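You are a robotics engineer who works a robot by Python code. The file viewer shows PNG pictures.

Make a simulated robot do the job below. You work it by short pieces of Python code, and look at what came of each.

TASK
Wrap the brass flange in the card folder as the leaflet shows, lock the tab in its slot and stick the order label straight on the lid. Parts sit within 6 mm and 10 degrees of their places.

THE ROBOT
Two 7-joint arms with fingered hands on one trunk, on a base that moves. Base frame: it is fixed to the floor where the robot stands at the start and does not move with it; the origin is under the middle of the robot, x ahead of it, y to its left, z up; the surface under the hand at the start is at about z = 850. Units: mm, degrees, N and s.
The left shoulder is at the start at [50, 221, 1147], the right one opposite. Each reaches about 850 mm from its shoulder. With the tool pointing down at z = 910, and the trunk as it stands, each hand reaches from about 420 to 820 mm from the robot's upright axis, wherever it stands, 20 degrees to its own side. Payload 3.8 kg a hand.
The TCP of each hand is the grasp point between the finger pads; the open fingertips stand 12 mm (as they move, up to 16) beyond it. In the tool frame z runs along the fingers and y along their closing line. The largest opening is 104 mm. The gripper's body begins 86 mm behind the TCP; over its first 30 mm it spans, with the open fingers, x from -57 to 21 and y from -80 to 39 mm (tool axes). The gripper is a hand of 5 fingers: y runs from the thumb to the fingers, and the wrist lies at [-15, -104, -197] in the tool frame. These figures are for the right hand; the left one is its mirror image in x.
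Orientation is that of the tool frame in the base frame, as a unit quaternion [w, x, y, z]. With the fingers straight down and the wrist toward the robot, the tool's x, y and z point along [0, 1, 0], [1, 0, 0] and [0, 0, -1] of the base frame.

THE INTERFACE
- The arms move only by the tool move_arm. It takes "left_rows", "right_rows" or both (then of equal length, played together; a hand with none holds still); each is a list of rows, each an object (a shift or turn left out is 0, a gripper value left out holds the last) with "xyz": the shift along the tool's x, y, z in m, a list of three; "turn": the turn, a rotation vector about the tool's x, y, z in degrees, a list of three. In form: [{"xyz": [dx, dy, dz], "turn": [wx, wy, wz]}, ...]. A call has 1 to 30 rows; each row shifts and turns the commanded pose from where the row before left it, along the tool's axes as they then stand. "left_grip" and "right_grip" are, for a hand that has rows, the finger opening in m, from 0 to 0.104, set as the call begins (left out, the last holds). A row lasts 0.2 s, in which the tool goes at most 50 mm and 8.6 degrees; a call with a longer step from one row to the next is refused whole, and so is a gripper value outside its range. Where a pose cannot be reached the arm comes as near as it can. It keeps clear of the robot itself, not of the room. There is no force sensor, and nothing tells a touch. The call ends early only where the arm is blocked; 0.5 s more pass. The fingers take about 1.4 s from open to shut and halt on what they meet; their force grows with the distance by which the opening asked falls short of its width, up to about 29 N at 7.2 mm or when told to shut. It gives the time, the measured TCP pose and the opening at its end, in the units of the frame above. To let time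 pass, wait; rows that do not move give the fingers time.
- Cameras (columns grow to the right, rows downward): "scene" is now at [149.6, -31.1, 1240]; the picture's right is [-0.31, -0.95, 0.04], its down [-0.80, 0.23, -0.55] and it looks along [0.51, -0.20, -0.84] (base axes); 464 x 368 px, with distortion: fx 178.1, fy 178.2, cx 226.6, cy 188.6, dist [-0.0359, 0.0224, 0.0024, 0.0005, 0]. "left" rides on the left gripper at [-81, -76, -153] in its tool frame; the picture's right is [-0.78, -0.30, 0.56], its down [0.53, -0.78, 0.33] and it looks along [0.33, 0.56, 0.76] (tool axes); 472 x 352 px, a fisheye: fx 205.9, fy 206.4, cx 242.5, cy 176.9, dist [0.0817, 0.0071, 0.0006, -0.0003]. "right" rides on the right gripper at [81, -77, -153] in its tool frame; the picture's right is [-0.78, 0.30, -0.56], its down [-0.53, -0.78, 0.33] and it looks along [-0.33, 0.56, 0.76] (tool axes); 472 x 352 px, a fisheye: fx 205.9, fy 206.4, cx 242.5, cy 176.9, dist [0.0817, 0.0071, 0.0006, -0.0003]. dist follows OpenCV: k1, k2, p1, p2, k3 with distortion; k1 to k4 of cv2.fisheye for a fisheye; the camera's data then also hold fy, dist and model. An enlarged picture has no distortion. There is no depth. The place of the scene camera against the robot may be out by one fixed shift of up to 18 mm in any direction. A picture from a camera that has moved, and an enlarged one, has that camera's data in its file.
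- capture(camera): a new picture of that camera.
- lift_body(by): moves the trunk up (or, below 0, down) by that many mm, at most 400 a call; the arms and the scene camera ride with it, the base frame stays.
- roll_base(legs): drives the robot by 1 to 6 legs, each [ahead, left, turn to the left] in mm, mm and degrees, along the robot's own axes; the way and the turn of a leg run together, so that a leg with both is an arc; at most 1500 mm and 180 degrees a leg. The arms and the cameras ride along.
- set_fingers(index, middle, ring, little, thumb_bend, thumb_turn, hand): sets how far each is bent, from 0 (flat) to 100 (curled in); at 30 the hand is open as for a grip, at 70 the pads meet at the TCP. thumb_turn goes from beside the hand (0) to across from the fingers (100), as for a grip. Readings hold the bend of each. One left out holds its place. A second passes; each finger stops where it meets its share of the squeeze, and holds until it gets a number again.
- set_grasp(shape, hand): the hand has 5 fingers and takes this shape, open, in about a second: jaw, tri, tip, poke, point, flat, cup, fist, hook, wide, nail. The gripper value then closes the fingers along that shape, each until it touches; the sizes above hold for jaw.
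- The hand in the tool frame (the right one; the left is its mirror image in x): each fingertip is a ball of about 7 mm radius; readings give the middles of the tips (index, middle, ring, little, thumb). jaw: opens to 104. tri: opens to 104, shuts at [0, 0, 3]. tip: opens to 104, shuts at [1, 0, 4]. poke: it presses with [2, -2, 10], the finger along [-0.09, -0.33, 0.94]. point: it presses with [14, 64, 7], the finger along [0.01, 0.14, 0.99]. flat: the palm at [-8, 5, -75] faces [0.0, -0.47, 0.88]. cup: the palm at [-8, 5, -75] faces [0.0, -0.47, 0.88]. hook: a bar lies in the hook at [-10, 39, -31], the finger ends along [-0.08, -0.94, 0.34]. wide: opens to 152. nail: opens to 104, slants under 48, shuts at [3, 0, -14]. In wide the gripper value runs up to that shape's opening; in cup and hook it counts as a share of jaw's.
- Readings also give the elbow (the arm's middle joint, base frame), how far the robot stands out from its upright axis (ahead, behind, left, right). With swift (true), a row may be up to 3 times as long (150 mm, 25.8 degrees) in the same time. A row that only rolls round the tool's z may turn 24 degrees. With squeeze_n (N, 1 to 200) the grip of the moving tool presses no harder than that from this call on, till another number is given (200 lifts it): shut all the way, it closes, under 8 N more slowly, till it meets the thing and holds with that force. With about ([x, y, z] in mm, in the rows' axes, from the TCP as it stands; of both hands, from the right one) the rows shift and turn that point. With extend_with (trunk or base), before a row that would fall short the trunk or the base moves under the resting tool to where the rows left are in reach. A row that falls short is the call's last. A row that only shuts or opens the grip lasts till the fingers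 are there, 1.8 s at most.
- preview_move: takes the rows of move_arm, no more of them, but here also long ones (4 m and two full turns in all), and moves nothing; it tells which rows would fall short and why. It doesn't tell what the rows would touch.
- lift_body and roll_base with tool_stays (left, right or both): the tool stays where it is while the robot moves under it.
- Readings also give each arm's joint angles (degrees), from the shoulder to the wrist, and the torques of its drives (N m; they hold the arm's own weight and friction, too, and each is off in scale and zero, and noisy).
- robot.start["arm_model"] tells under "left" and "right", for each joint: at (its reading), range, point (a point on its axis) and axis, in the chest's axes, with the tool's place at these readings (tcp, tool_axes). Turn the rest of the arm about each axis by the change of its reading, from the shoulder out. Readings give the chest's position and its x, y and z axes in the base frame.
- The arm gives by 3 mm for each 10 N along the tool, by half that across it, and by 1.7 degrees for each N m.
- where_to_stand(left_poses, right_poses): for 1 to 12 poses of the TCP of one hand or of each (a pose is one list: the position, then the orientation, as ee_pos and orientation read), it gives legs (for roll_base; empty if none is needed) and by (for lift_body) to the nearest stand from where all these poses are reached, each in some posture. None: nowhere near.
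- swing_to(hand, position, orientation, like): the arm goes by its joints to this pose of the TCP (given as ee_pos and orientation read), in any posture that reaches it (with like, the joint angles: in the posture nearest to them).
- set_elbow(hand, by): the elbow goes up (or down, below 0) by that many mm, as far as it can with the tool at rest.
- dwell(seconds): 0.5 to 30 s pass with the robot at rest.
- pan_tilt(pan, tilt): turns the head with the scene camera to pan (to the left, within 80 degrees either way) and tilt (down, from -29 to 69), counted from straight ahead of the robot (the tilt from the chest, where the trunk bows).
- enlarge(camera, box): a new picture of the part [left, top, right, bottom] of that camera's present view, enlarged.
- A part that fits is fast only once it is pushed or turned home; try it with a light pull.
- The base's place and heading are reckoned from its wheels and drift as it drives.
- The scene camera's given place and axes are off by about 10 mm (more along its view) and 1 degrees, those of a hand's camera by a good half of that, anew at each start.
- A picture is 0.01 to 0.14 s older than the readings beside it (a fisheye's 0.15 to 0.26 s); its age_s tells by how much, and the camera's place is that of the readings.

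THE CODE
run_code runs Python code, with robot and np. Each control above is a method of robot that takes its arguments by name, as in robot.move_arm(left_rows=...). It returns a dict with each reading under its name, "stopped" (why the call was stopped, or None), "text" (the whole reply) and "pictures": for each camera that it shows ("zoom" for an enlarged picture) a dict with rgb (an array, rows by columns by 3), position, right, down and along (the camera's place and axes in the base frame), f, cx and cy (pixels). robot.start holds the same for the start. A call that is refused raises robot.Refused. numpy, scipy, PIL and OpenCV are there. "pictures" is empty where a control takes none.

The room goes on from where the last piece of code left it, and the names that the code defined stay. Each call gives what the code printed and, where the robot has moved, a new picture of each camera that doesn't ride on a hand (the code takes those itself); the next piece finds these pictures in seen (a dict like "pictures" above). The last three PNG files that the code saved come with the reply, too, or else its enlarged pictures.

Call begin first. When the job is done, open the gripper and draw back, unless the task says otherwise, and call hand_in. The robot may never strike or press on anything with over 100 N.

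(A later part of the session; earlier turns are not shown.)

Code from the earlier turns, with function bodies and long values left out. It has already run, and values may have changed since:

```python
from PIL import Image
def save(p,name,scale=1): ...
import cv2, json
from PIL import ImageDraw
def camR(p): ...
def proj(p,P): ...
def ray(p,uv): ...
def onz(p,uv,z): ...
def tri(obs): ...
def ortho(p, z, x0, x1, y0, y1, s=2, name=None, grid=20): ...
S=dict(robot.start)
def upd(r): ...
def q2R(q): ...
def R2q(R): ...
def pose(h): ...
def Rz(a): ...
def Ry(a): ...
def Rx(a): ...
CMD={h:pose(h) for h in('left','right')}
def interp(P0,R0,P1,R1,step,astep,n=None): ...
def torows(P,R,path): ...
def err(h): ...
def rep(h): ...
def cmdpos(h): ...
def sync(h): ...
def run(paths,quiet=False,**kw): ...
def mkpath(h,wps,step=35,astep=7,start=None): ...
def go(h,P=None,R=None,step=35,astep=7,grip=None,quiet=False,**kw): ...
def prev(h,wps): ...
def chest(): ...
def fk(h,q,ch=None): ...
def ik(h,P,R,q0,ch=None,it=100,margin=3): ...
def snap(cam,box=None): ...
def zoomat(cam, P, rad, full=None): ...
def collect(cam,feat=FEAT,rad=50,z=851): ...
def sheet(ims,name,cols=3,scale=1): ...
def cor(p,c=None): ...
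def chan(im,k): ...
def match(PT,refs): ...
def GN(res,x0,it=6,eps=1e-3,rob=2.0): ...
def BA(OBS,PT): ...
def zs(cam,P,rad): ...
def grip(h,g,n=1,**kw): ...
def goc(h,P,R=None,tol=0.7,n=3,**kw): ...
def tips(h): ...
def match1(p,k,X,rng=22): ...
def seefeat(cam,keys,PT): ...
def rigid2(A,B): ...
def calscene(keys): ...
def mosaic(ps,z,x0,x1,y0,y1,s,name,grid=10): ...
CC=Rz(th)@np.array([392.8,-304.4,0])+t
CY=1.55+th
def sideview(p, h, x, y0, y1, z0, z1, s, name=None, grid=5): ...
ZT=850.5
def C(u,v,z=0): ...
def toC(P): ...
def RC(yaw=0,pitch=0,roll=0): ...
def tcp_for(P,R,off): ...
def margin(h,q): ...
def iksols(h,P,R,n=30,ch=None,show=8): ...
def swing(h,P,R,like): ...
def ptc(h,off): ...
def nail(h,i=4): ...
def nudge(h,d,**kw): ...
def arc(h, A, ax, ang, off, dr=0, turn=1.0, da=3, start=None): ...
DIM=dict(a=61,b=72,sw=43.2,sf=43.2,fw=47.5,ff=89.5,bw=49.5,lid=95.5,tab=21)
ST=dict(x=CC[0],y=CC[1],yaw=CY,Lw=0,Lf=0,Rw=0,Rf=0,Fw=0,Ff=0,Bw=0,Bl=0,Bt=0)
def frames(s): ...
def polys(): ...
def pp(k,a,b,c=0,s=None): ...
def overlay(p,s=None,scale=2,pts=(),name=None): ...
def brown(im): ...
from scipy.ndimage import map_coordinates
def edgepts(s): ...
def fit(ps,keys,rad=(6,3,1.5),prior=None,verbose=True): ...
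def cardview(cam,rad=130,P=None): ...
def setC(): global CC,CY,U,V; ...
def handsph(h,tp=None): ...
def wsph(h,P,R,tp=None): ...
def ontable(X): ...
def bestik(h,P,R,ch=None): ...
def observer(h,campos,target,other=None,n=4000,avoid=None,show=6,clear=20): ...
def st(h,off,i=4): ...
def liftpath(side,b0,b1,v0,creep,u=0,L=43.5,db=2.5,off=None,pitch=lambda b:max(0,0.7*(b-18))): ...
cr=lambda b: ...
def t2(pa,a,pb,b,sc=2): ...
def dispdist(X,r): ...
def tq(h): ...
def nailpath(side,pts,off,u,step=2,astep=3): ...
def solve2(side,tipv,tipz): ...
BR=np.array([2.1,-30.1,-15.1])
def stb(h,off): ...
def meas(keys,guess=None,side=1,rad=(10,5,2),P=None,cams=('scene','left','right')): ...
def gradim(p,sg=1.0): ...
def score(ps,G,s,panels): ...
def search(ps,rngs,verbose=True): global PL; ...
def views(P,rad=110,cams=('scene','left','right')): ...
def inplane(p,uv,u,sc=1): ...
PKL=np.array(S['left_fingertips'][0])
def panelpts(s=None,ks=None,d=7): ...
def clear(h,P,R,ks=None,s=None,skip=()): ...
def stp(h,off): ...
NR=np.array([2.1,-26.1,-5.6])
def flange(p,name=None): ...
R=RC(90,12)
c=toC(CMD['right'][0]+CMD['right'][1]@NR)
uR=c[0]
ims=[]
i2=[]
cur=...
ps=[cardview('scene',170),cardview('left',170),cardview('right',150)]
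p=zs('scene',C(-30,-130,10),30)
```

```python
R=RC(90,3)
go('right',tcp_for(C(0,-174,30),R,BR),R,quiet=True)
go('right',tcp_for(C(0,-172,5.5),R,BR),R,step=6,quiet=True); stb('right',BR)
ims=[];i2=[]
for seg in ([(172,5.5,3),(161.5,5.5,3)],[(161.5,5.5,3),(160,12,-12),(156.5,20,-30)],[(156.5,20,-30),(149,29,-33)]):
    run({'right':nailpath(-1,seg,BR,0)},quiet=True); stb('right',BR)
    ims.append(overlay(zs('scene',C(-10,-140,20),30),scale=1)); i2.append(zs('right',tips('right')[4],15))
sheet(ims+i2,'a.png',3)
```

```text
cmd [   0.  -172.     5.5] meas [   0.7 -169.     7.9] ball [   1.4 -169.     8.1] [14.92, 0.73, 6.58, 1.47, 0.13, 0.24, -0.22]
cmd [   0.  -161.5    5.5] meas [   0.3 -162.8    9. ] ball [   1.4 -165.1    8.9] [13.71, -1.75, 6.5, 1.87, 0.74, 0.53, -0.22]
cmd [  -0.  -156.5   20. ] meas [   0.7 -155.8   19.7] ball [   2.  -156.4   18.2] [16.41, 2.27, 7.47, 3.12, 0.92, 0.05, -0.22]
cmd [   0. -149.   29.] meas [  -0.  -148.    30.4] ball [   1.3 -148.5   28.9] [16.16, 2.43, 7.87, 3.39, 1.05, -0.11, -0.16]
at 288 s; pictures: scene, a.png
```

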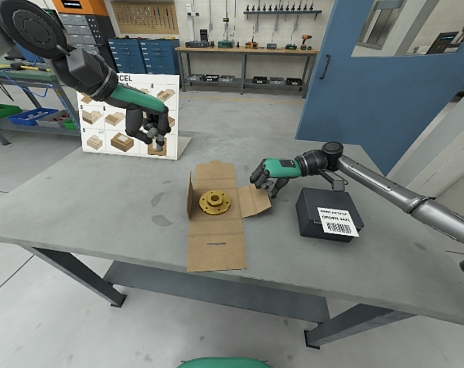

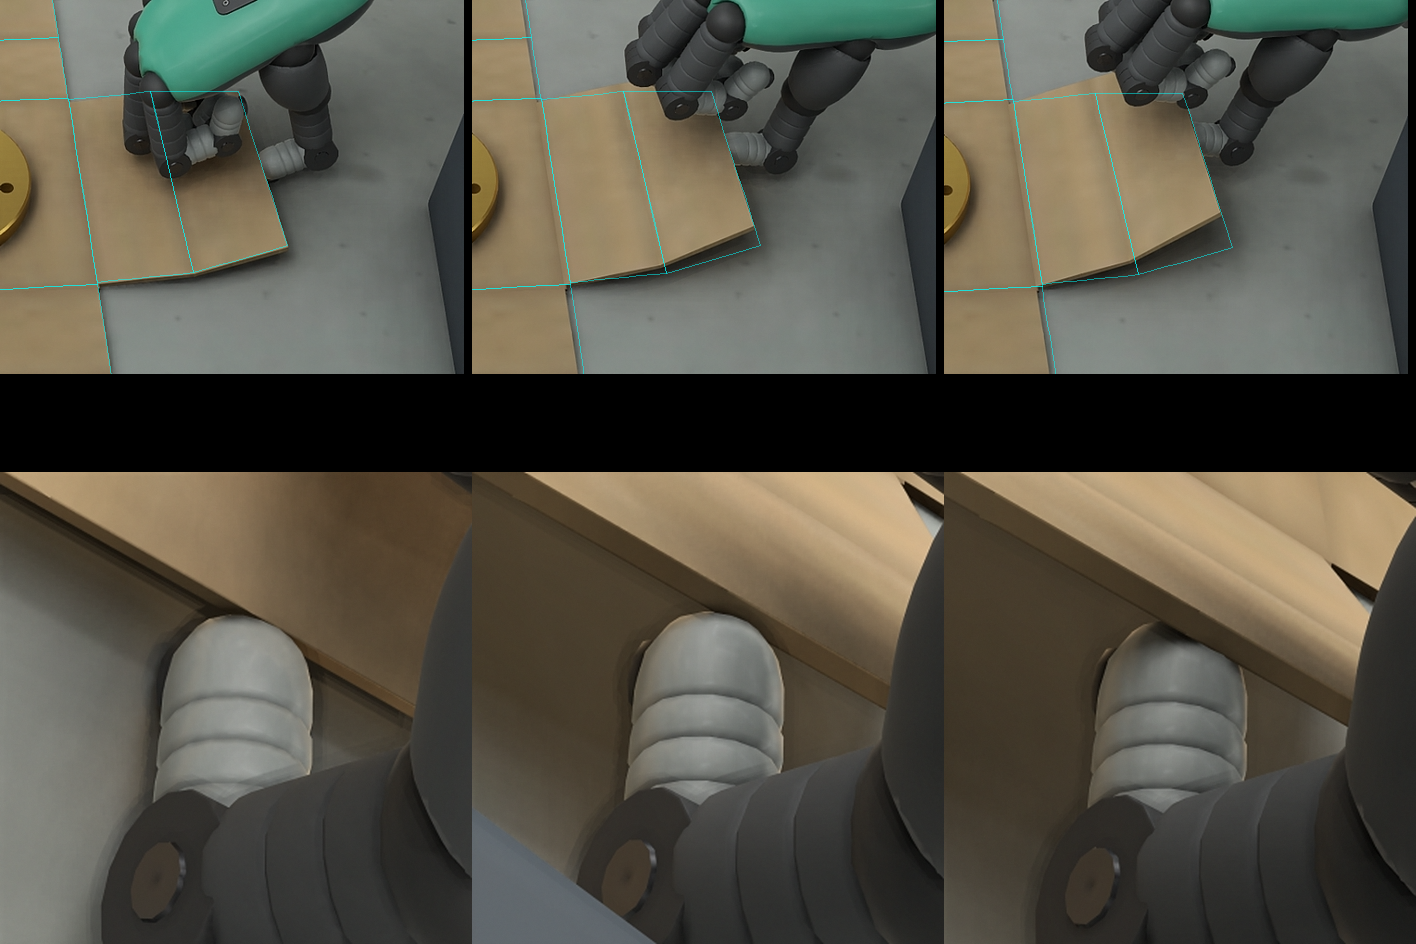

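```python
ims=[]
run({'right':nailpath(-1,[(149,29,-33),(132,38,-33),(112,50,-33)],BR,0,step=3)},quiet=True); stb('right',BR); ims.append(overlay(zs('scene',C(0,-60,30),110),scale=1.2))
run({'right':nailpath(-1,[(112,50,-33),(90,60,-33),(70,62,-33)],BR,0,step=3)},quiet=True); stb('right',BR); ims.append(overlay(zs('scene',C(0,-60,30),110),scale=1.2))
run({'right':nailpath(-1,[(70,62,-33),(52,58,-30),(41,52,-28)],BR,0,step=3)},quiet=True); stb('right',BR)
ps=[cardview('scene',170),cardview('left',170)]; ST['Rw']=125; ST['Rf']=12; fit(ps,['x','y','yaw'],rad=(10,4,1.5))
ps=views(C(0,-50,40)); search(ps,dict(Rw=(105,140),Rf=(0,30))); ims+=[overlay(p,scale=1.2) for p in ps]
sheet(ims,'a.png',3)
```

```text
cmd [  -0. -112.   50.] meas [   1.2 -112.8   49.3] ball [   1.8 -114.3   47.3] [15.98, 0.82, 8.06, 3.23, 1.03, 0.21, -0.23]
cmd [ -0. -70.  62.] meas [ -1.1 -70.9  62.9] ball [ -0.5 -72.3  60.9] [16.98, 0.17, 8.09, 3.75, 0.94, 0.28, -0.21]
cmd [  0. -41.  52.] meas [  0.5 -41.2  52.7] ball [  2.2 -42.   52.2] [16.75, 0.21, 7.71, 3.0, 0.63, 0.41, -0.18]
{'x': (390.6, 0.1), 'y': (-264.3, 0.0), 'yaw': (3.4, 0.0)} n 293 med 0.94
{'Rw': 131.0, 'Rf': -2.0} score 0.27
at 297 s; pictures: scene, a.png
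```

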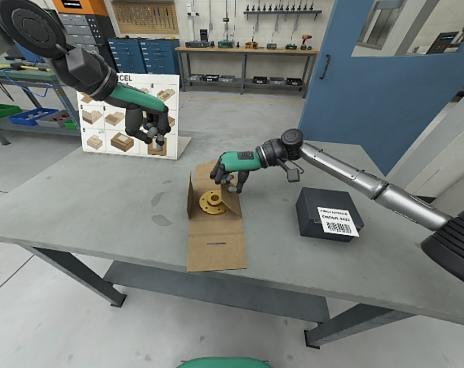

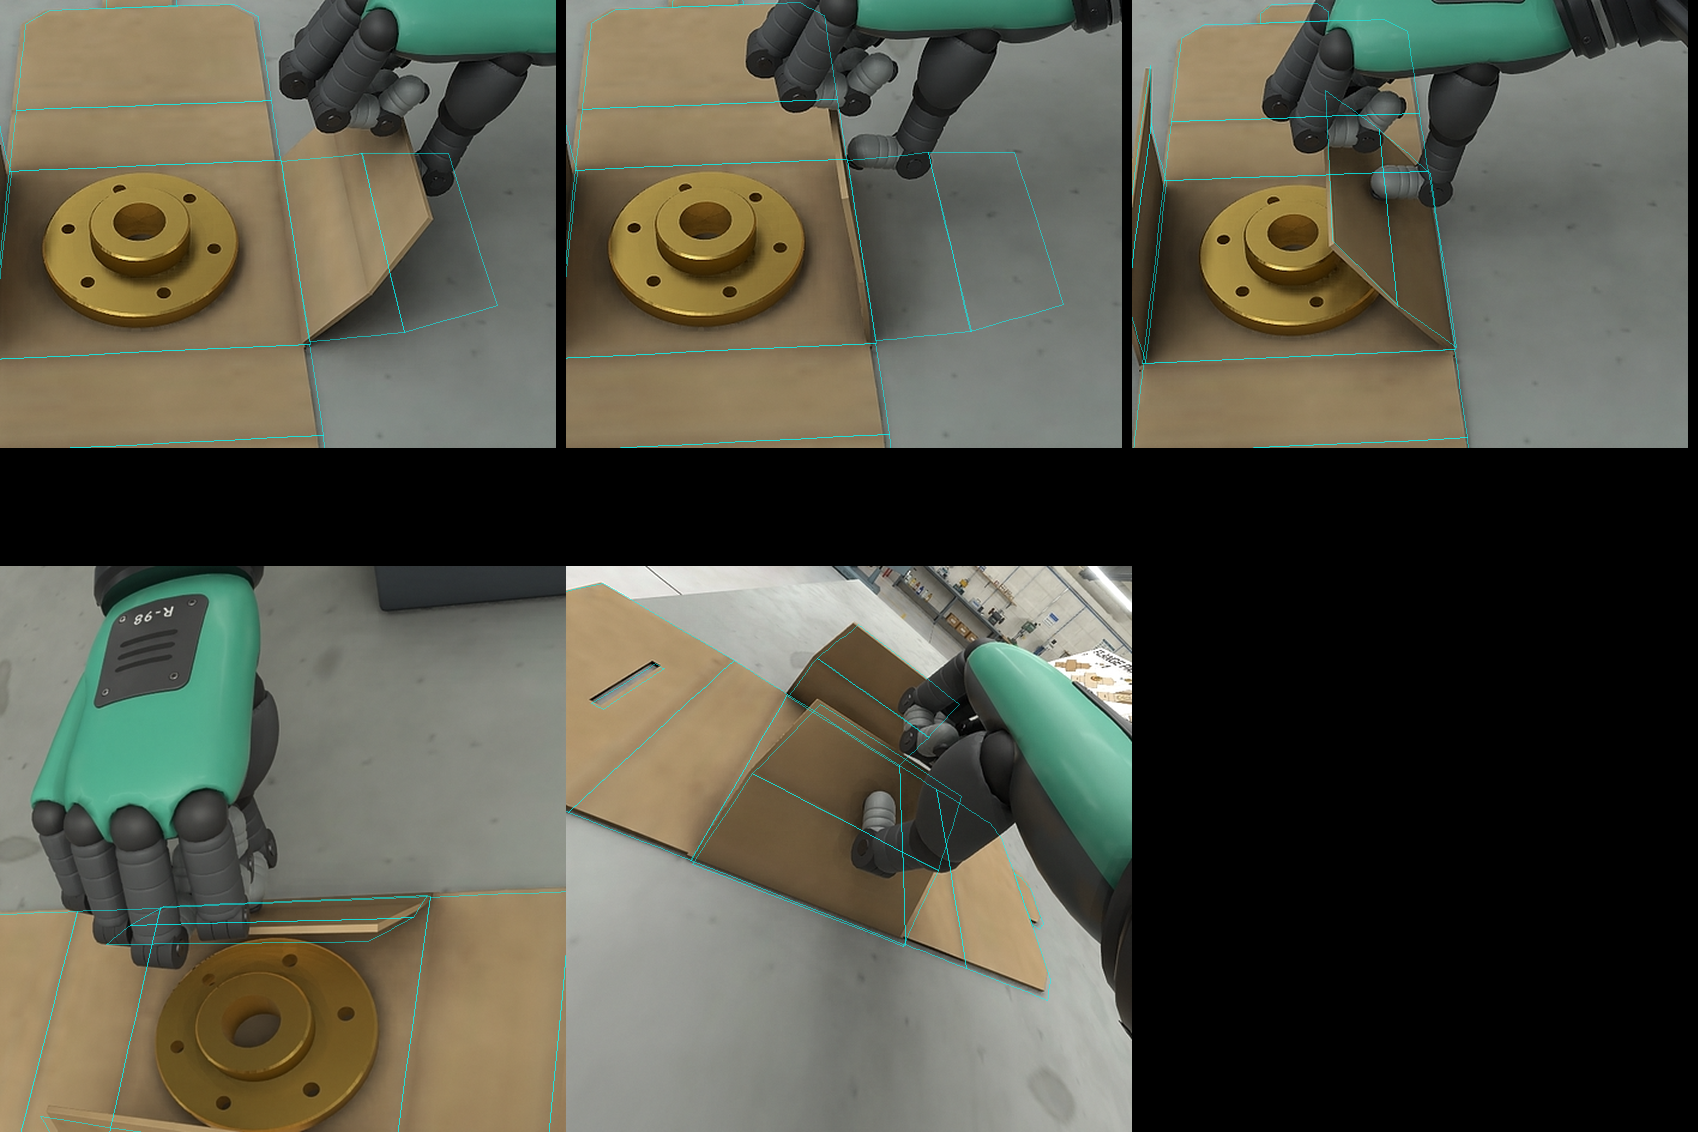

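```python
run({'right':nailpath(-1,[(41,52,-28),(52,58,-30),(70,64,-33),(92,64,-33),(125,66,-33),(140,110,-25)],BR,0,step=5)},quiet=True)
upd(robot.dwell(seconds=2))
ST['Rw']=84; ST['Rf']=6
ps=[cardview('scene',170),cardview('left',170),cardview('right',170)]; fit(ps,['x','y','yaw'],rad=(4,2,1.5)); setC()
ps=views(C(0,-70,40)); search(ps,dict(Rw=(70,100),Rf=(0,20)))
ps2=views(C(0,70,40)); search(ps2,dict(Lw=(80,95),Lf=(0,15)))
sheet([overlay(p,scale=1.2) for p in ps+ps2],'a.png',3)
```

```text
{'x': (387.8, 0.0), 'y': (-264.1, 0.0), 'yaw': (3.6, 0.0)} n 459 med 0.77
{'Rw': 85.0, 'Rf': 0.0} score 0.54
{'Lw': 84.0, 'Lf': 18.0} score 0.67
at 305 s; pictures: scene, a.png
```

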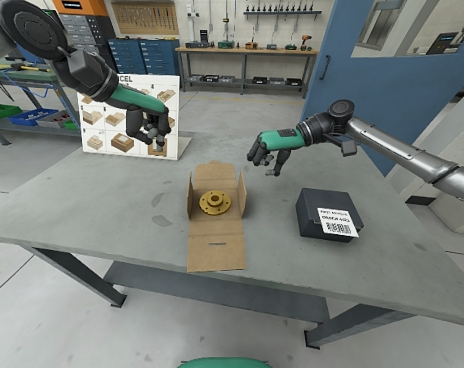

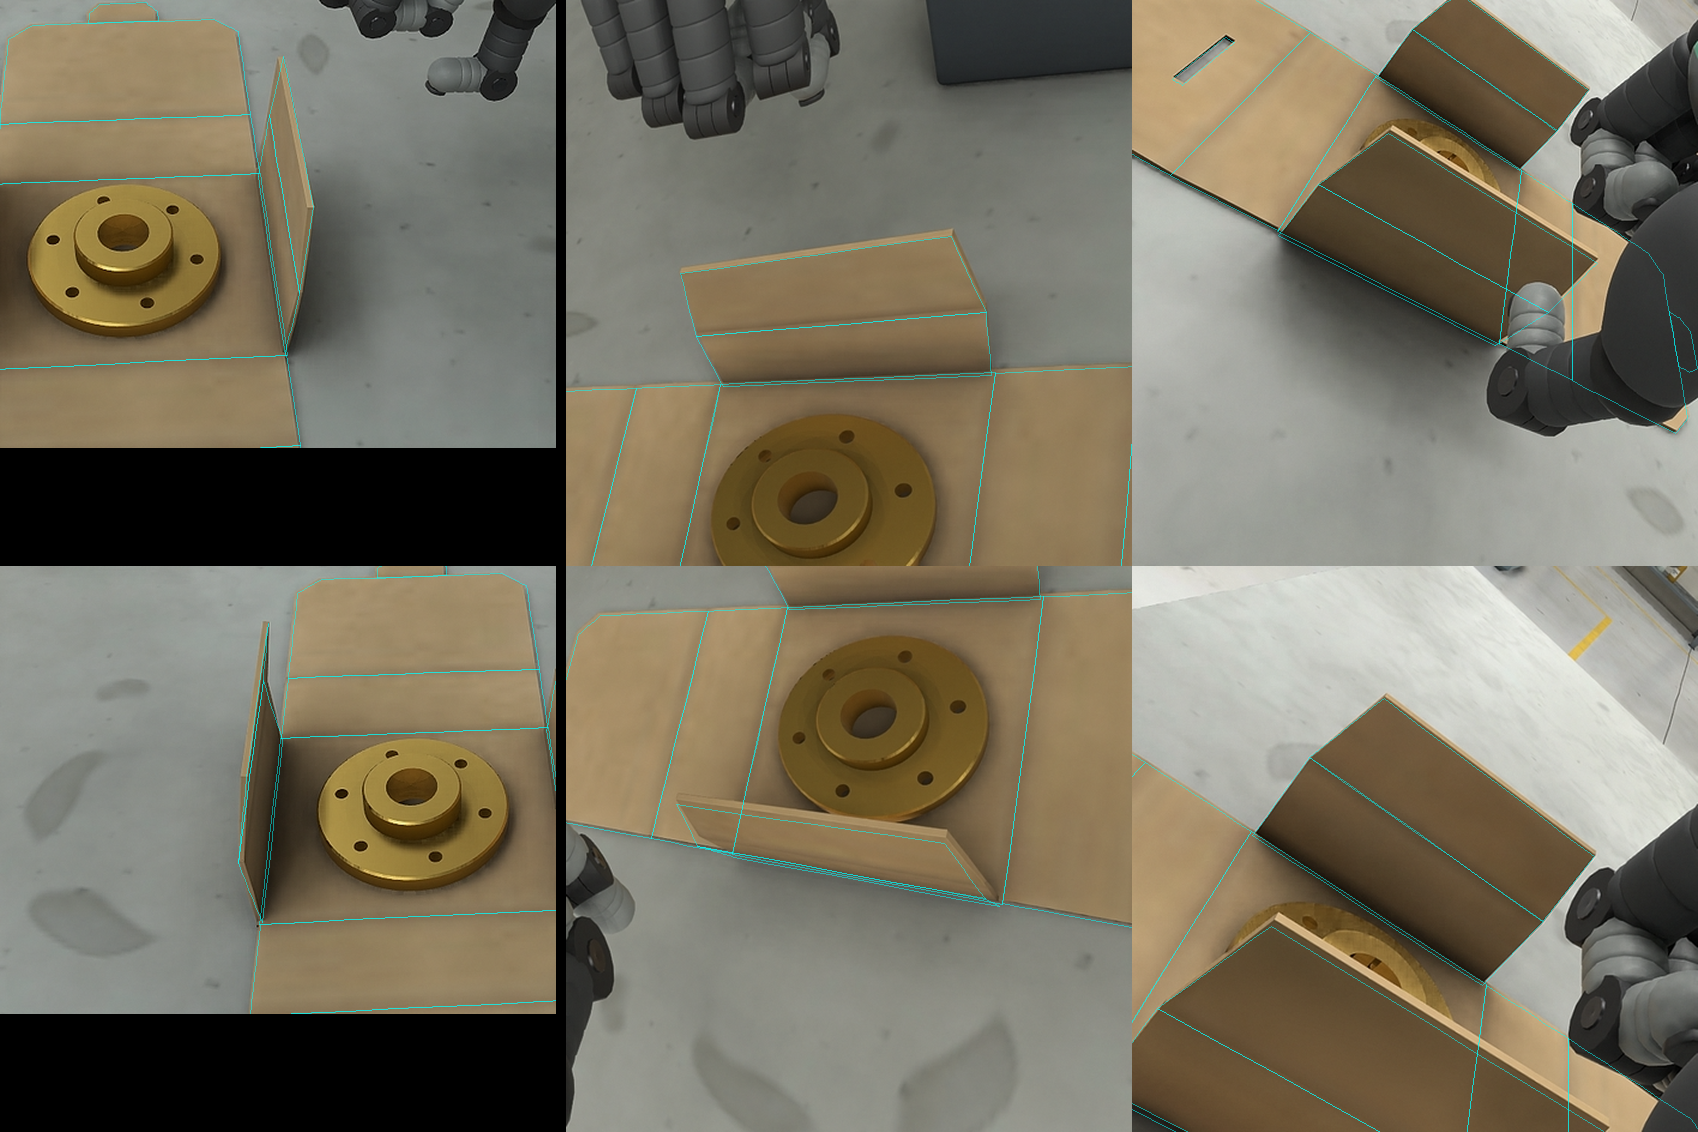

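```python
def section(p,axis,c,a0,a1,z0,z1,s=8,name=None,grid=10):
    # plane u=c (axis 'u'; right = -v) or v=c (axis 'v'; right = +u)
    W=int((a1-a0)*s); H=int((z1-z0)*s); aa=(a1-(np.arange(W)+.5)/s) if axis=='u' else (a0+(np.arange(W)+.5)/s)
    A,Z=np.meshgrid(aa,z1-(np.arange(H)+.5)/s); A=A.ravel(); Z=Z.ravel(); K=np.full(A.size,c)
    X=np.stack([K,A,Z] if axis=='u' else [A,K,Z],1)@Rz(CY).T+CC+[0,0,ZT]
    uv=np.nan_to_num(proj(p,X),nan=-9).reshape(H,W,2).astype(np.float32)
    I=Image.fromarray(cv2.remap(p['rgb'],uv[...,0],uv[...,1],cv2.INTER_CUBIC)); d=ImageDraw.Draw(I,'RGBA')
    for a in range(int(np.ceil(a0/grid))*grid,int(a1)+1,grid):
        x=(a1-a)*s if axis=='u' else (a-a0)*s; d.line([(x,0),(x,H)],fill=(0,0,255,60)); d.text((x+2,2),str(a),fill=(255,255,0,255))
    for z in range(int(np.ceil(z0/grid))*grid,int(z1)+1,grid): d.line([(0,(z1-z)*s),(W,(z1-z)*s)],fill=(0,0,255,60)); d.text((2,(z1-z)*s),str(z),fill=(255,255,0,255))
    if name: I.save(name)
    return np.array(I)
sheet([section(zs('scene',C(-55,s*70,45),30),'u',-59.7,*( (40,100) if s>0 else (-100,-40)),-5,100,9,grid=5) for s in (1,-1)],'a.png',2)
```

```text
at 305 s; pictures: a.png
```

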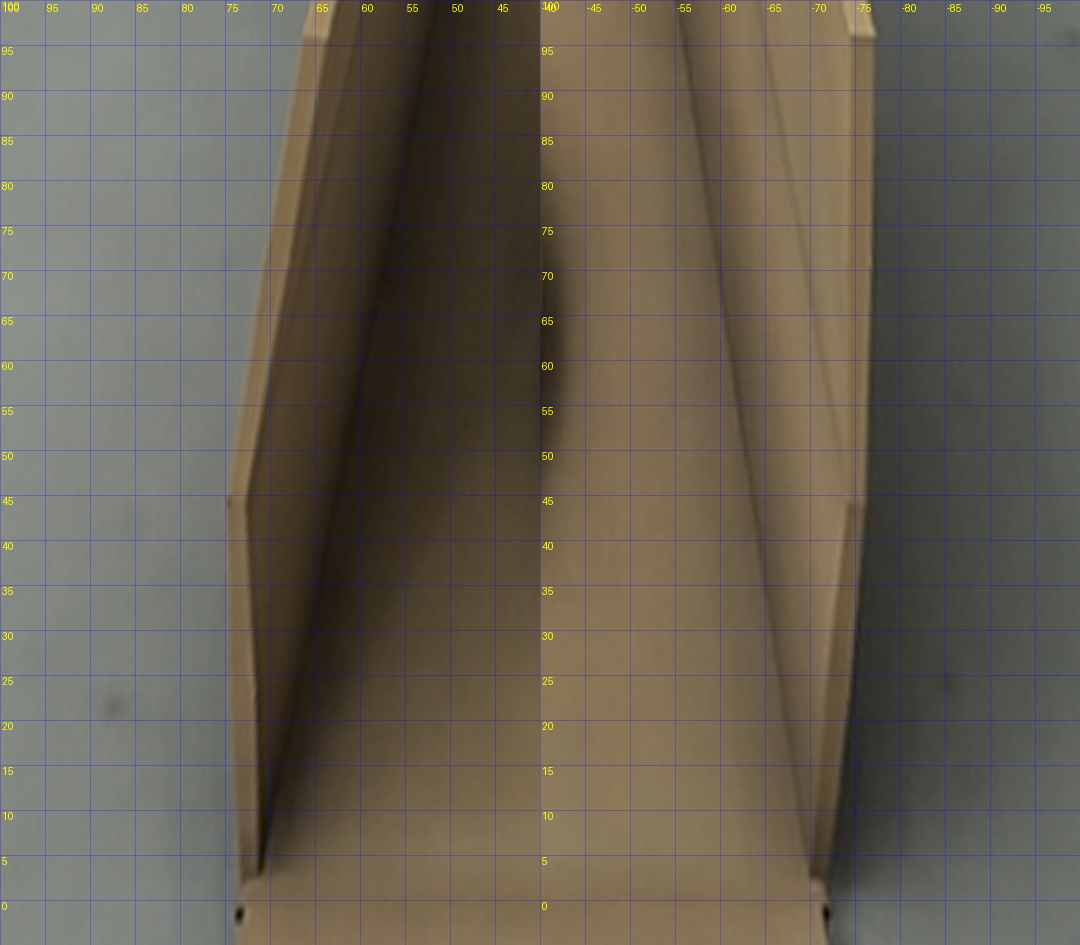

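```python
DIM['b']=71.6; DIM['sw']=43.4; ST['y']+=0.6; setC(); ST.update(Lw=87.7,Lf=12,Rw=84.2,Rf=4)
fw=[(140,110,-25),(115,66,-33),(92,62,-33),(70,62,-33),(52,58,-30),(41,52,-28),(33.5,46.5,-28)]
go('right',tcp_for(C(0,-140,110),RC(90,-25),BR),RC(90,-25),quiet=True)
run({'right':nailpath(-1,fw,BR,0,step=4)},quiet=True); stb('right',BR)
a=section(zs('scene',C(-55,-40,40),30),'u',-59.7,-90,0,-5,85,7,grid=5)
run({'right':nailpath(-1,fw[::-1],BR,0,step=6)},quiet=True); upd(robot.dwell(seconds=1.5))
def walls(): return [section(zs('scene',C(-55,s*60,45),30),'u',-59.7,*( (20,100) if s>0 else (-100,-20)),-5,85,7,grid=5) for s in (1,-1)]
sheet([a]+walls(),'a.png',3)
```

```text
cmd [  0.  -33.5  46.5] meas [ -0.6 -33.1  46.9] ball [  1.1 -33.9  46.4] [16.09, -0.42, 7.43, 3.33, 0.69, 0.24, -0.23]
at 321 s; pictures: scene, a.png
```

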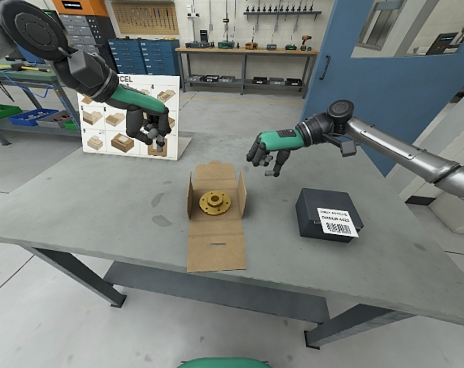

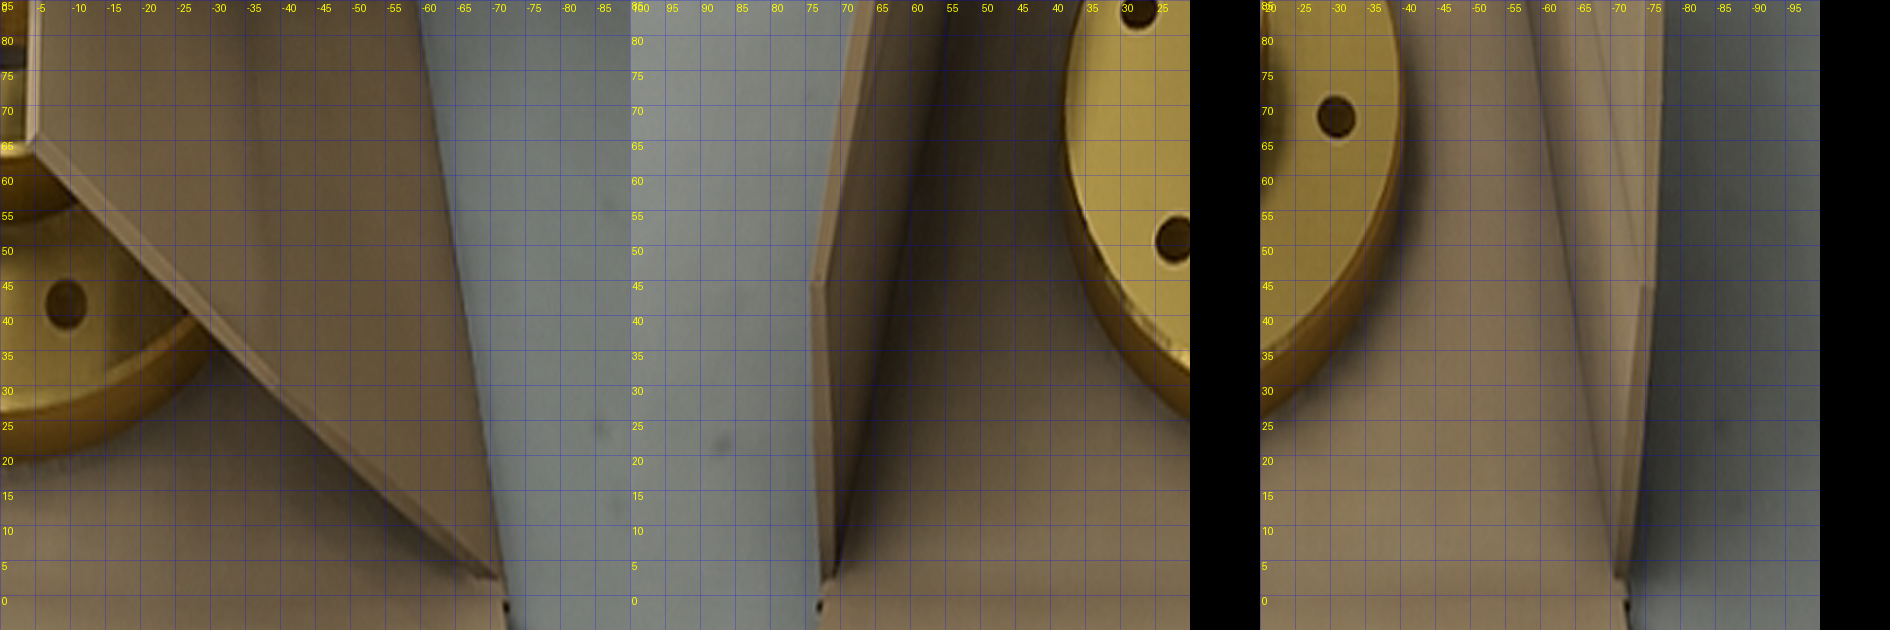

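```python
run({'right':nailpath(-1,fw,BR,0,step=6)},quiet=True); upd(robot.dwell(seconds=6)); stb('right',BR)
a=section(zs('scene',C(-55,-40,40),30),'u',-59.7,-90,0,-5,85,7,grid=5)
run({'right':nailpath(-1,fw[::-1],BR,0,step=6)},quiet=True); b=walls()[1]; upd(robot.dwell(seconds=8))
sheet([a,b,walls()[1]],'a.png',3)
```

```text
cmd [  0.  -33.5  46.5] meas [  1.3 -34.7  47.4] ball [  3.  -35.5  46.9] [16.51, -0.08, 7.74, 2.94, 0.61, 0.33, -0.24]
at 346 s; pictures: scene, a.png
```

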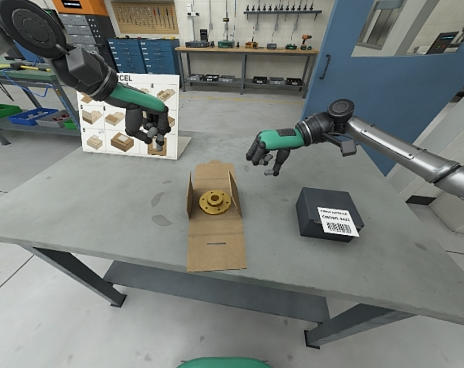

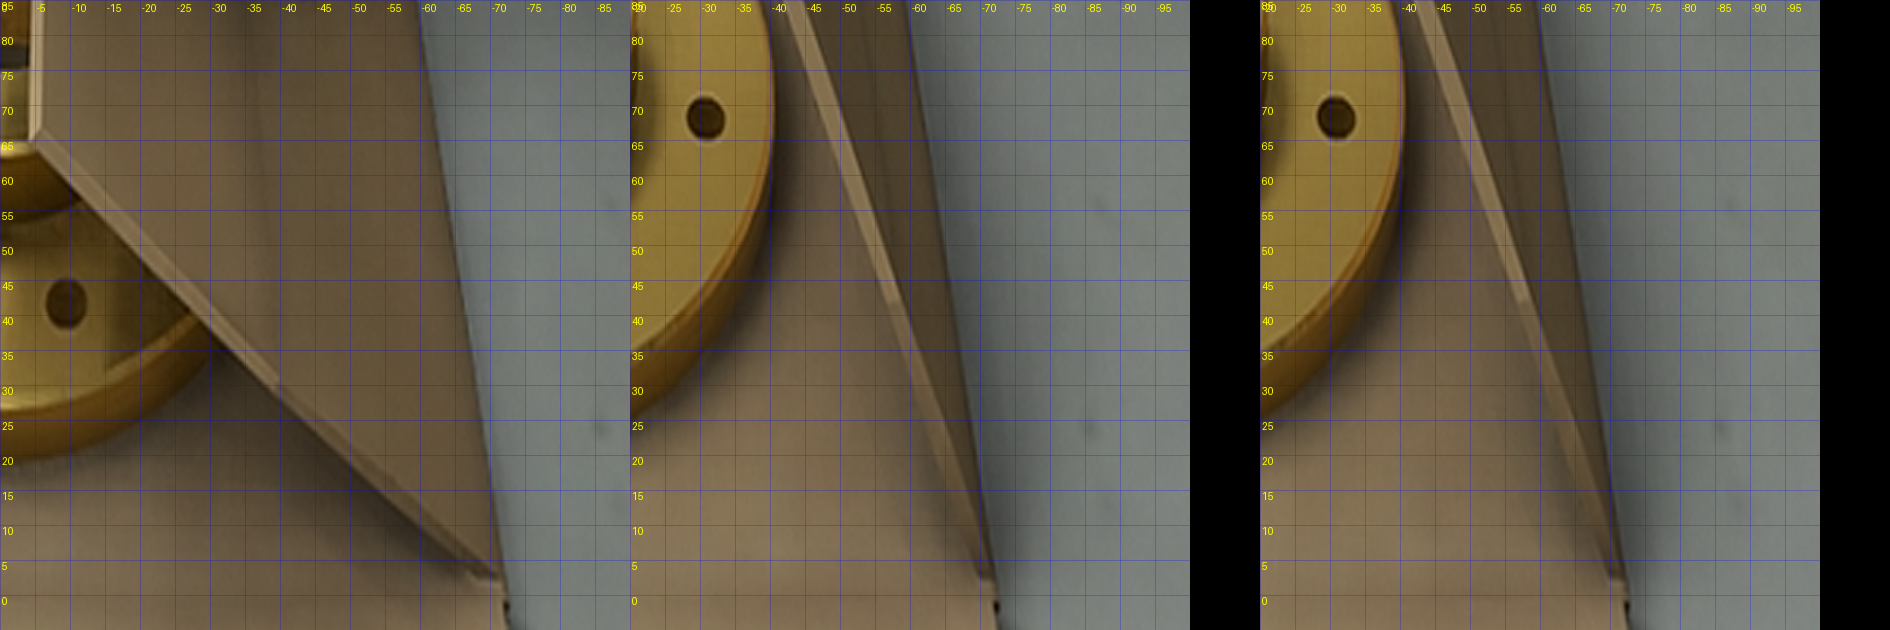

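```python
ST['Rw']=109; ST['Rf']=2
go('right',C(0,-110,170),RC(90,0),quiet=True)
upd(robot.set_grasp(shape='poke',hand='right')); upd(robot.dwell(seconds=1.5)); print(S['right_fingertips'],S['right_bend'])
PKR=np.array(S['right_fingertips'][0])
def unbend(side,end,hold,start=28):
    h='left' if side>0 else 'right'; off=PKL if side>0 else PKR; R=RC(-90*side,5)
    go(h,tcp_for(C(0,side*start,115),R,off),R,quiet=True)
    pts=[(start,115,5),(start,74,5),(60,78,5),(80,78,5),end+(5,)] if end[0]>80 else [(start,115,5),(start,74,5),end+(5,)]
    run({h:nailpath(side,pts,off,0,step=6)},quiet=True)
    if hold: upd(robot.dwell(seconds=hold))
    a=section(zs('scene',C(-55,side*90,45),30),'u',-59.7,*((50,130) if side>0 else (-130,-50)),-5,85,7,grid=5)
    run({h:nailpath(side,pts[:1:-1]+[(45,80,5),(45,120,5)],off,0,step=8)},quiet=True); upd(robot.dwell(seconds=1))
    return a
a=unbend(-1,(105,71),2.0)
sheet([a,walls()[1]],'a.png',2)
```

```text
[[3.3, -0.1, 3.1], [-9.2, -3.5, -46.9], [-25.6, -7.2, -55.1], [-36.9, -8.8, -60.6], [5.3, -2.7, -41.5]] [71.0, 93.0, 95.0, 96.0, 100.0, 100.0]
at 363 s; pictures: scene, a.png
```

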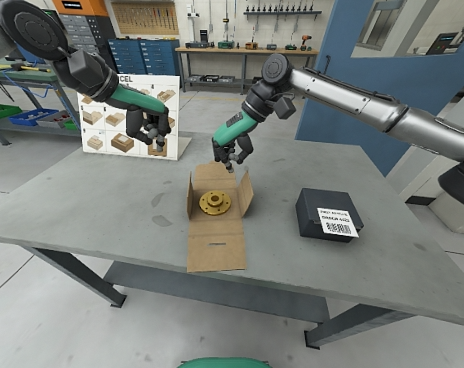

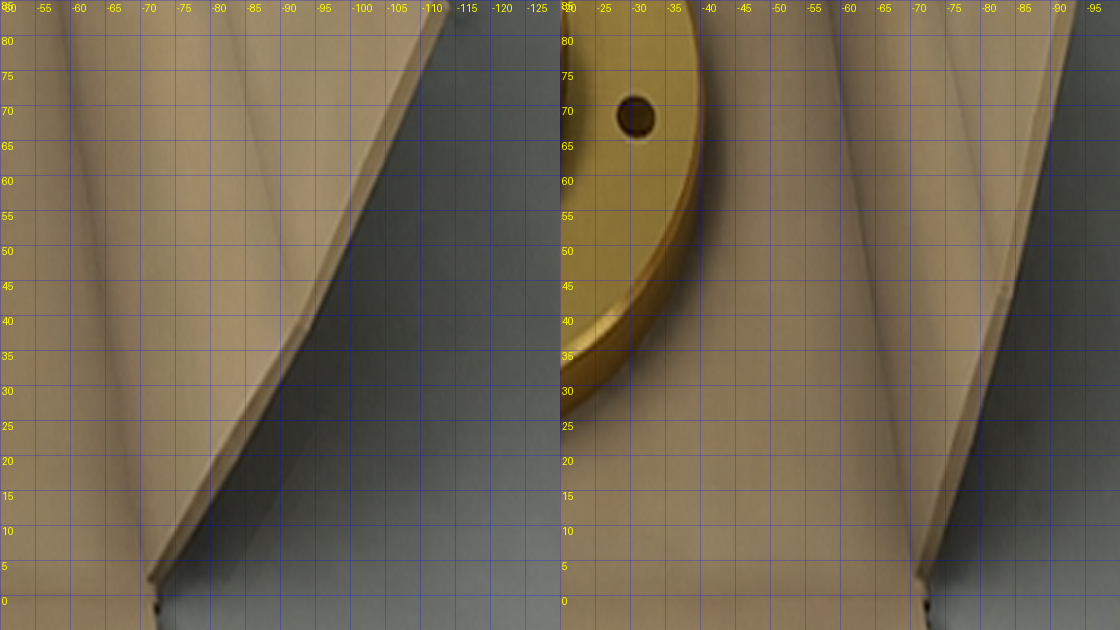

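```python
def ppath(h,pts,off,step=4,astep=4):
    # pts: (u,v,z,R) for the tool point off; starts from the present command
    P,R=CMD[h]; X=P+R@off; out=[]
    for u,v,z,R1 in pts:
        X1=C(u,v,z); R1=R if R1 is None else R1
        for Xi,Ri in interp(X,R,X1,R1,step,astep): out.append((Xi-Ri@off,Ri))
        X,R=X1,R1
    return out
R0=RC(0,0)
run({'right':ppath('right',[(0,-110,140,R0),(0,-110,75,None)],PKR,25,8)},quiet=True)
run({'right':ppath('right',[(0,-77.5,75,None)],PKR,3)},quiet=True); stp('right',PKR); a=walls()[1]
run({'right':ppath('right',[(0,-110,75,None)],PKR,4)},quiet=True); upd(robot.dwell(seconds=1))
sheet([a,walls()[1]],'a.png',2)
```

```text
cmd [ -0.  -77.5  75. ] meas [  0.2 -77.8  77.6] tip [ -0.4 -79.9  77.6] [15.83, -0.05, 9.03, -0.14, -0.79, 0.16, -0.21]
at 372 s; pictures: scene, a.png
```

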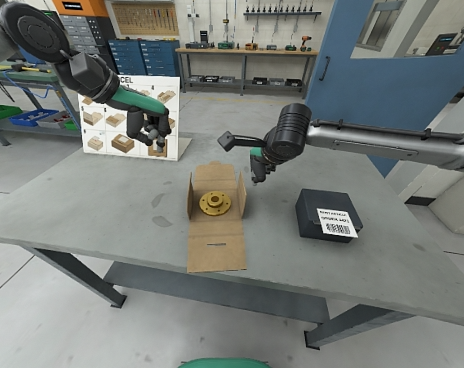

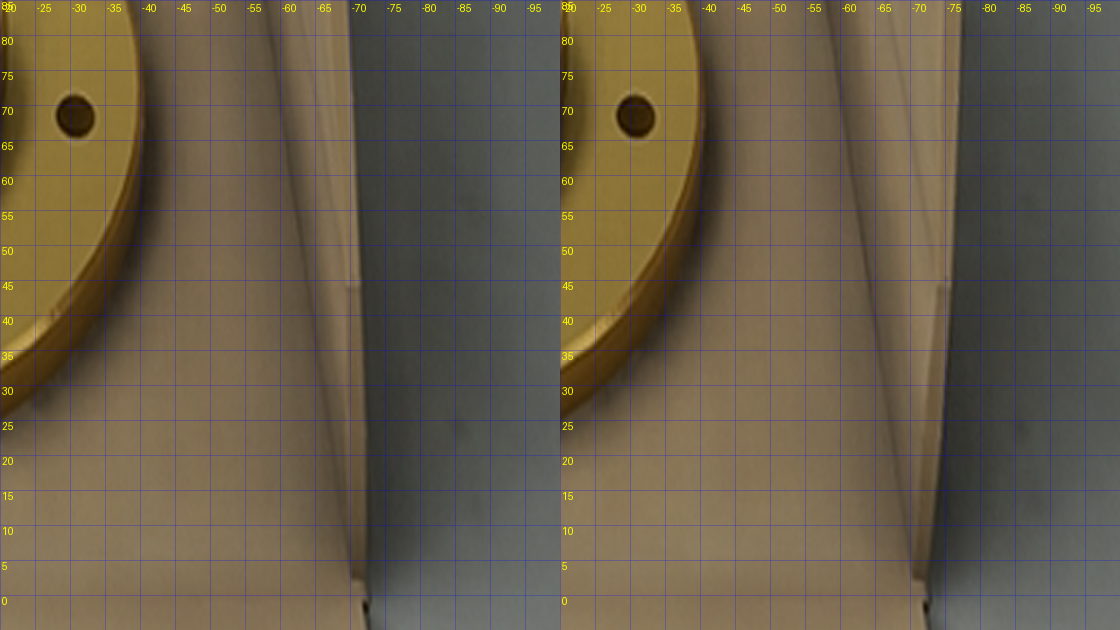

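```python
run({'right':ppath('right',[(0,-67.5,74,None)],PKR,4)},quiet=True); stp('right',PKR); a=walls()[1]
run({'right':ppath('right',[(0,-110,75,None)],PKR,4)},quiet=True); upd(robot.dwell(seconds=1))
sheet([a]+walls(),'a.png',3)
```

```text
cmd [ -0.  -67.5  74. ] meas [  0.2 -66.8  76.7] tip [ -0.9 -67.4  76.6] [15.08, 0.36, 9.03, 0.07, -0.83, 0.24, -0.21]
at 378 s; pictures: scene, a.png
```

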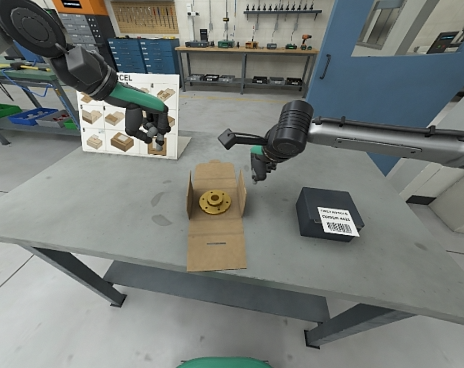

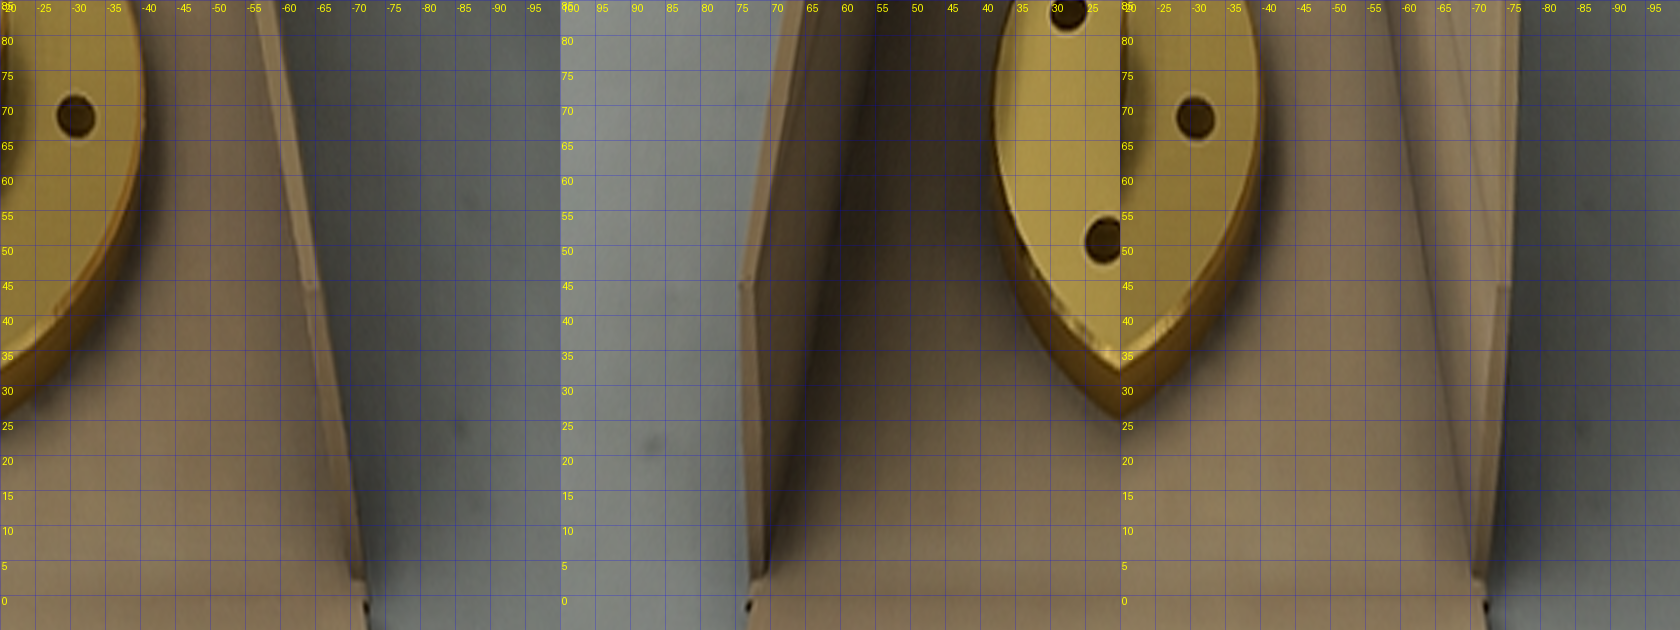

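```python
def wallang(side,p=None,z0=8,z1=38):
    # angle of the wall's front edge from the rectified view: best bright/brown strip
    p=p or zs('scene',C(-55,side*65,25),30); best=None; g=np.log(p['rgb'].astype(np.float32).mean(2)+10); b=brown(p['rgb'])/60
    r=np.arange(z0,z1,1.0)
    for a in np.arange(55,145,0.5):
        for o in np.arange(-2,2.1,0.25):
            ca,sa=np.cos(np.radians(a)),np.sin(np.radians(a)); tot=0
            X=np.concatenate([np.stack([np.full(len(r),-59.7),side*(71.6+o+r*ca+n*sa),1+r*sa-n*ca],1) for n in(-1.6,-0.5,0.5,1.6)])
            uv=proj(p,X@Rz(CY).T+CC+[0,0,ZT])
            for im in (g,b):
                v=map_coordinates(im,[uv[:,1],uv[:,0]],order=1).reshape(4,-1); tot+=np.sqrt(abs((v[0]-v[1]).mean()))+np.sqrt(abs((v[3]-v[2]).mean()))
            if best is None or tot>best[0]: best=(tot,a,o)
    return best[1],best[2]
def pushwall(side,a,hold=0,r=73):
    h='left' if side>0 else 'right'; off=PKL if side>0 else PKR
    pts=[(0,side*(71.6+r*np.cos(np.radians(b))+8*np.sin(np.radians(b))),1+r*np.sin(np.radians(b))-8*np.cos(np.radians(b)),RC(0,0,-side*max(0,b-95)*0)) for b in np.linspace(70,a,6)]
    run({h:ppath(h,pts,off,6)},quiet=True)
    if hold: upd(robot.dwell(seconds=hold))
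    p=zs('scene',C(-55,side*60,30),30)
    run({h:ppath(h,pts[::-1],off,8)},quiet=True); upd(robot.dwell(seconds=0.5))
    q=zs('scene',C(-55,side*60,30),30); print('bent',wallang(side,p),'rest',wallang(side,q)); return p,q
res=[pushwall(-1,108)]
sheet([section(p,'u',-59.7,-100,-20,-5,85,7,grid=5) for pq in res for p in pq],'a.png',2)
```

```text
bent (np.float64(99.0), np.float64(0.5)) rest (np.float64(85.5), np.float64(0.25))
at 384 s; pictures: scene, a.png
```

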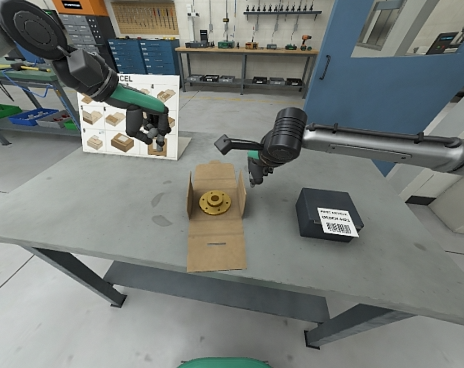

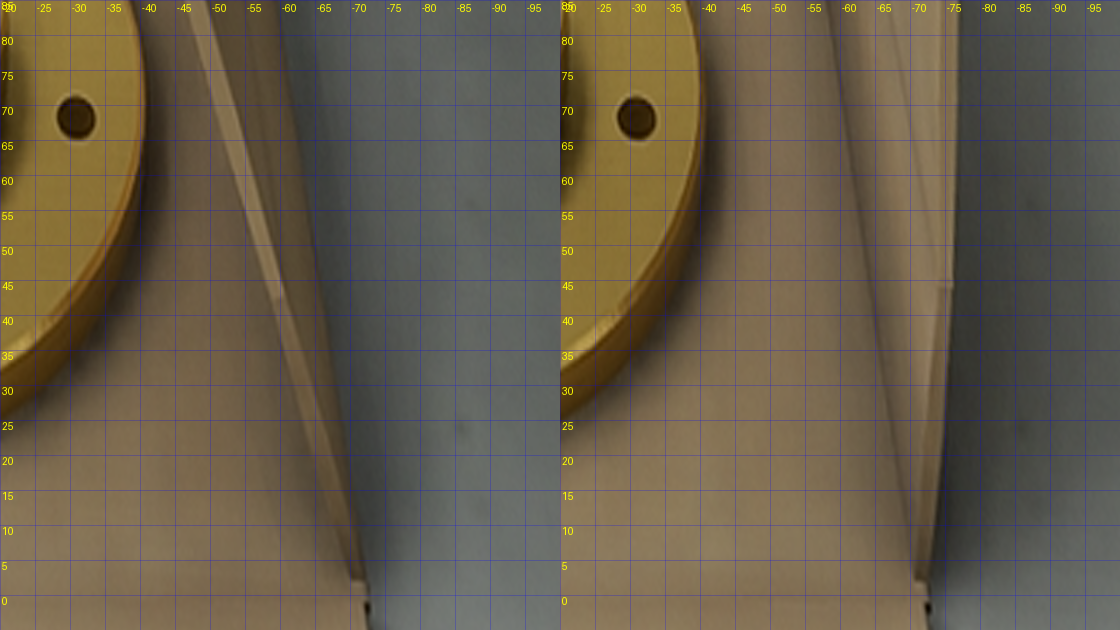

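```python
res=[pushwall(-1,118)]
if wallang(-1)[0]<87.5: res.append(pushwall(-1,125))
sheet([section(p,'u',-59.7,-100,-20,-5,85,5,grid=5) for pq in res for p in pq],'a.png',4)
```

```text
bent (np.float64(99.0), np.float64(0.0)) rest (np.float64(85.5), np.float64(0.0))
bent (np.float64(99.0), np.float64(0.0)) rest (np.float64(88.0), np.float64(0.0))
at 397 s; pictures: scene, a.png
```

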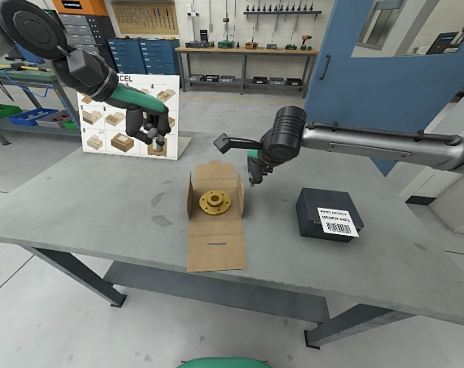

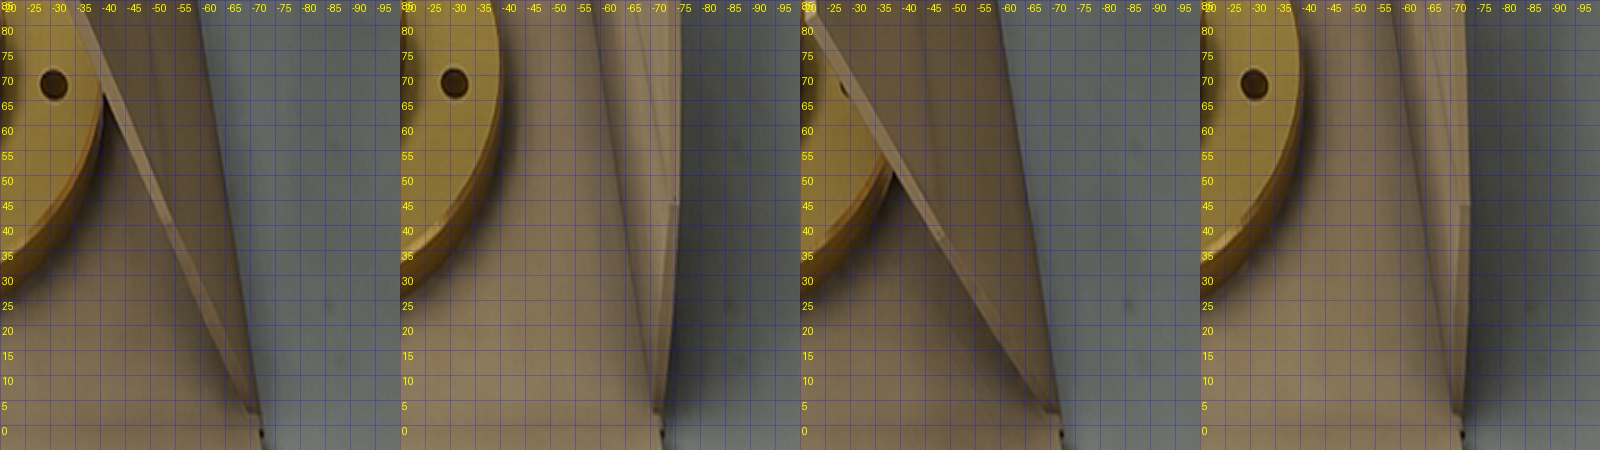

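```python
res=[pushwall(-1,131)]
run({'right':ppath('right',[(0,-130,150,RC(30,0))],PKR,25,8)},quiet=True)
run({'left':ppath('left',[(0,125,140,RC(0,0)),(0,115,70,None)],PKL,25,8)},quiet=True)
res.append(pushwall(1,128))
sheet([section(p,'u',-59.7,-100,-20,-5,85,5,grid=5) for p in res[0]]+[section(p,'u',-59.7,20,100,-5,85,5,grid=5) for p in res[1]],'a.png',4)
```

```text
bent (np.float64(99.0), np.float64(0.0)) rest (np.float64(92.5), np.float64(0.5))
bent (np.float64(123.5), np.float64(0.25)) rest (np.float64(90.0), np.float64(0.0))
at 415 s; pictures: scene, a.png
```

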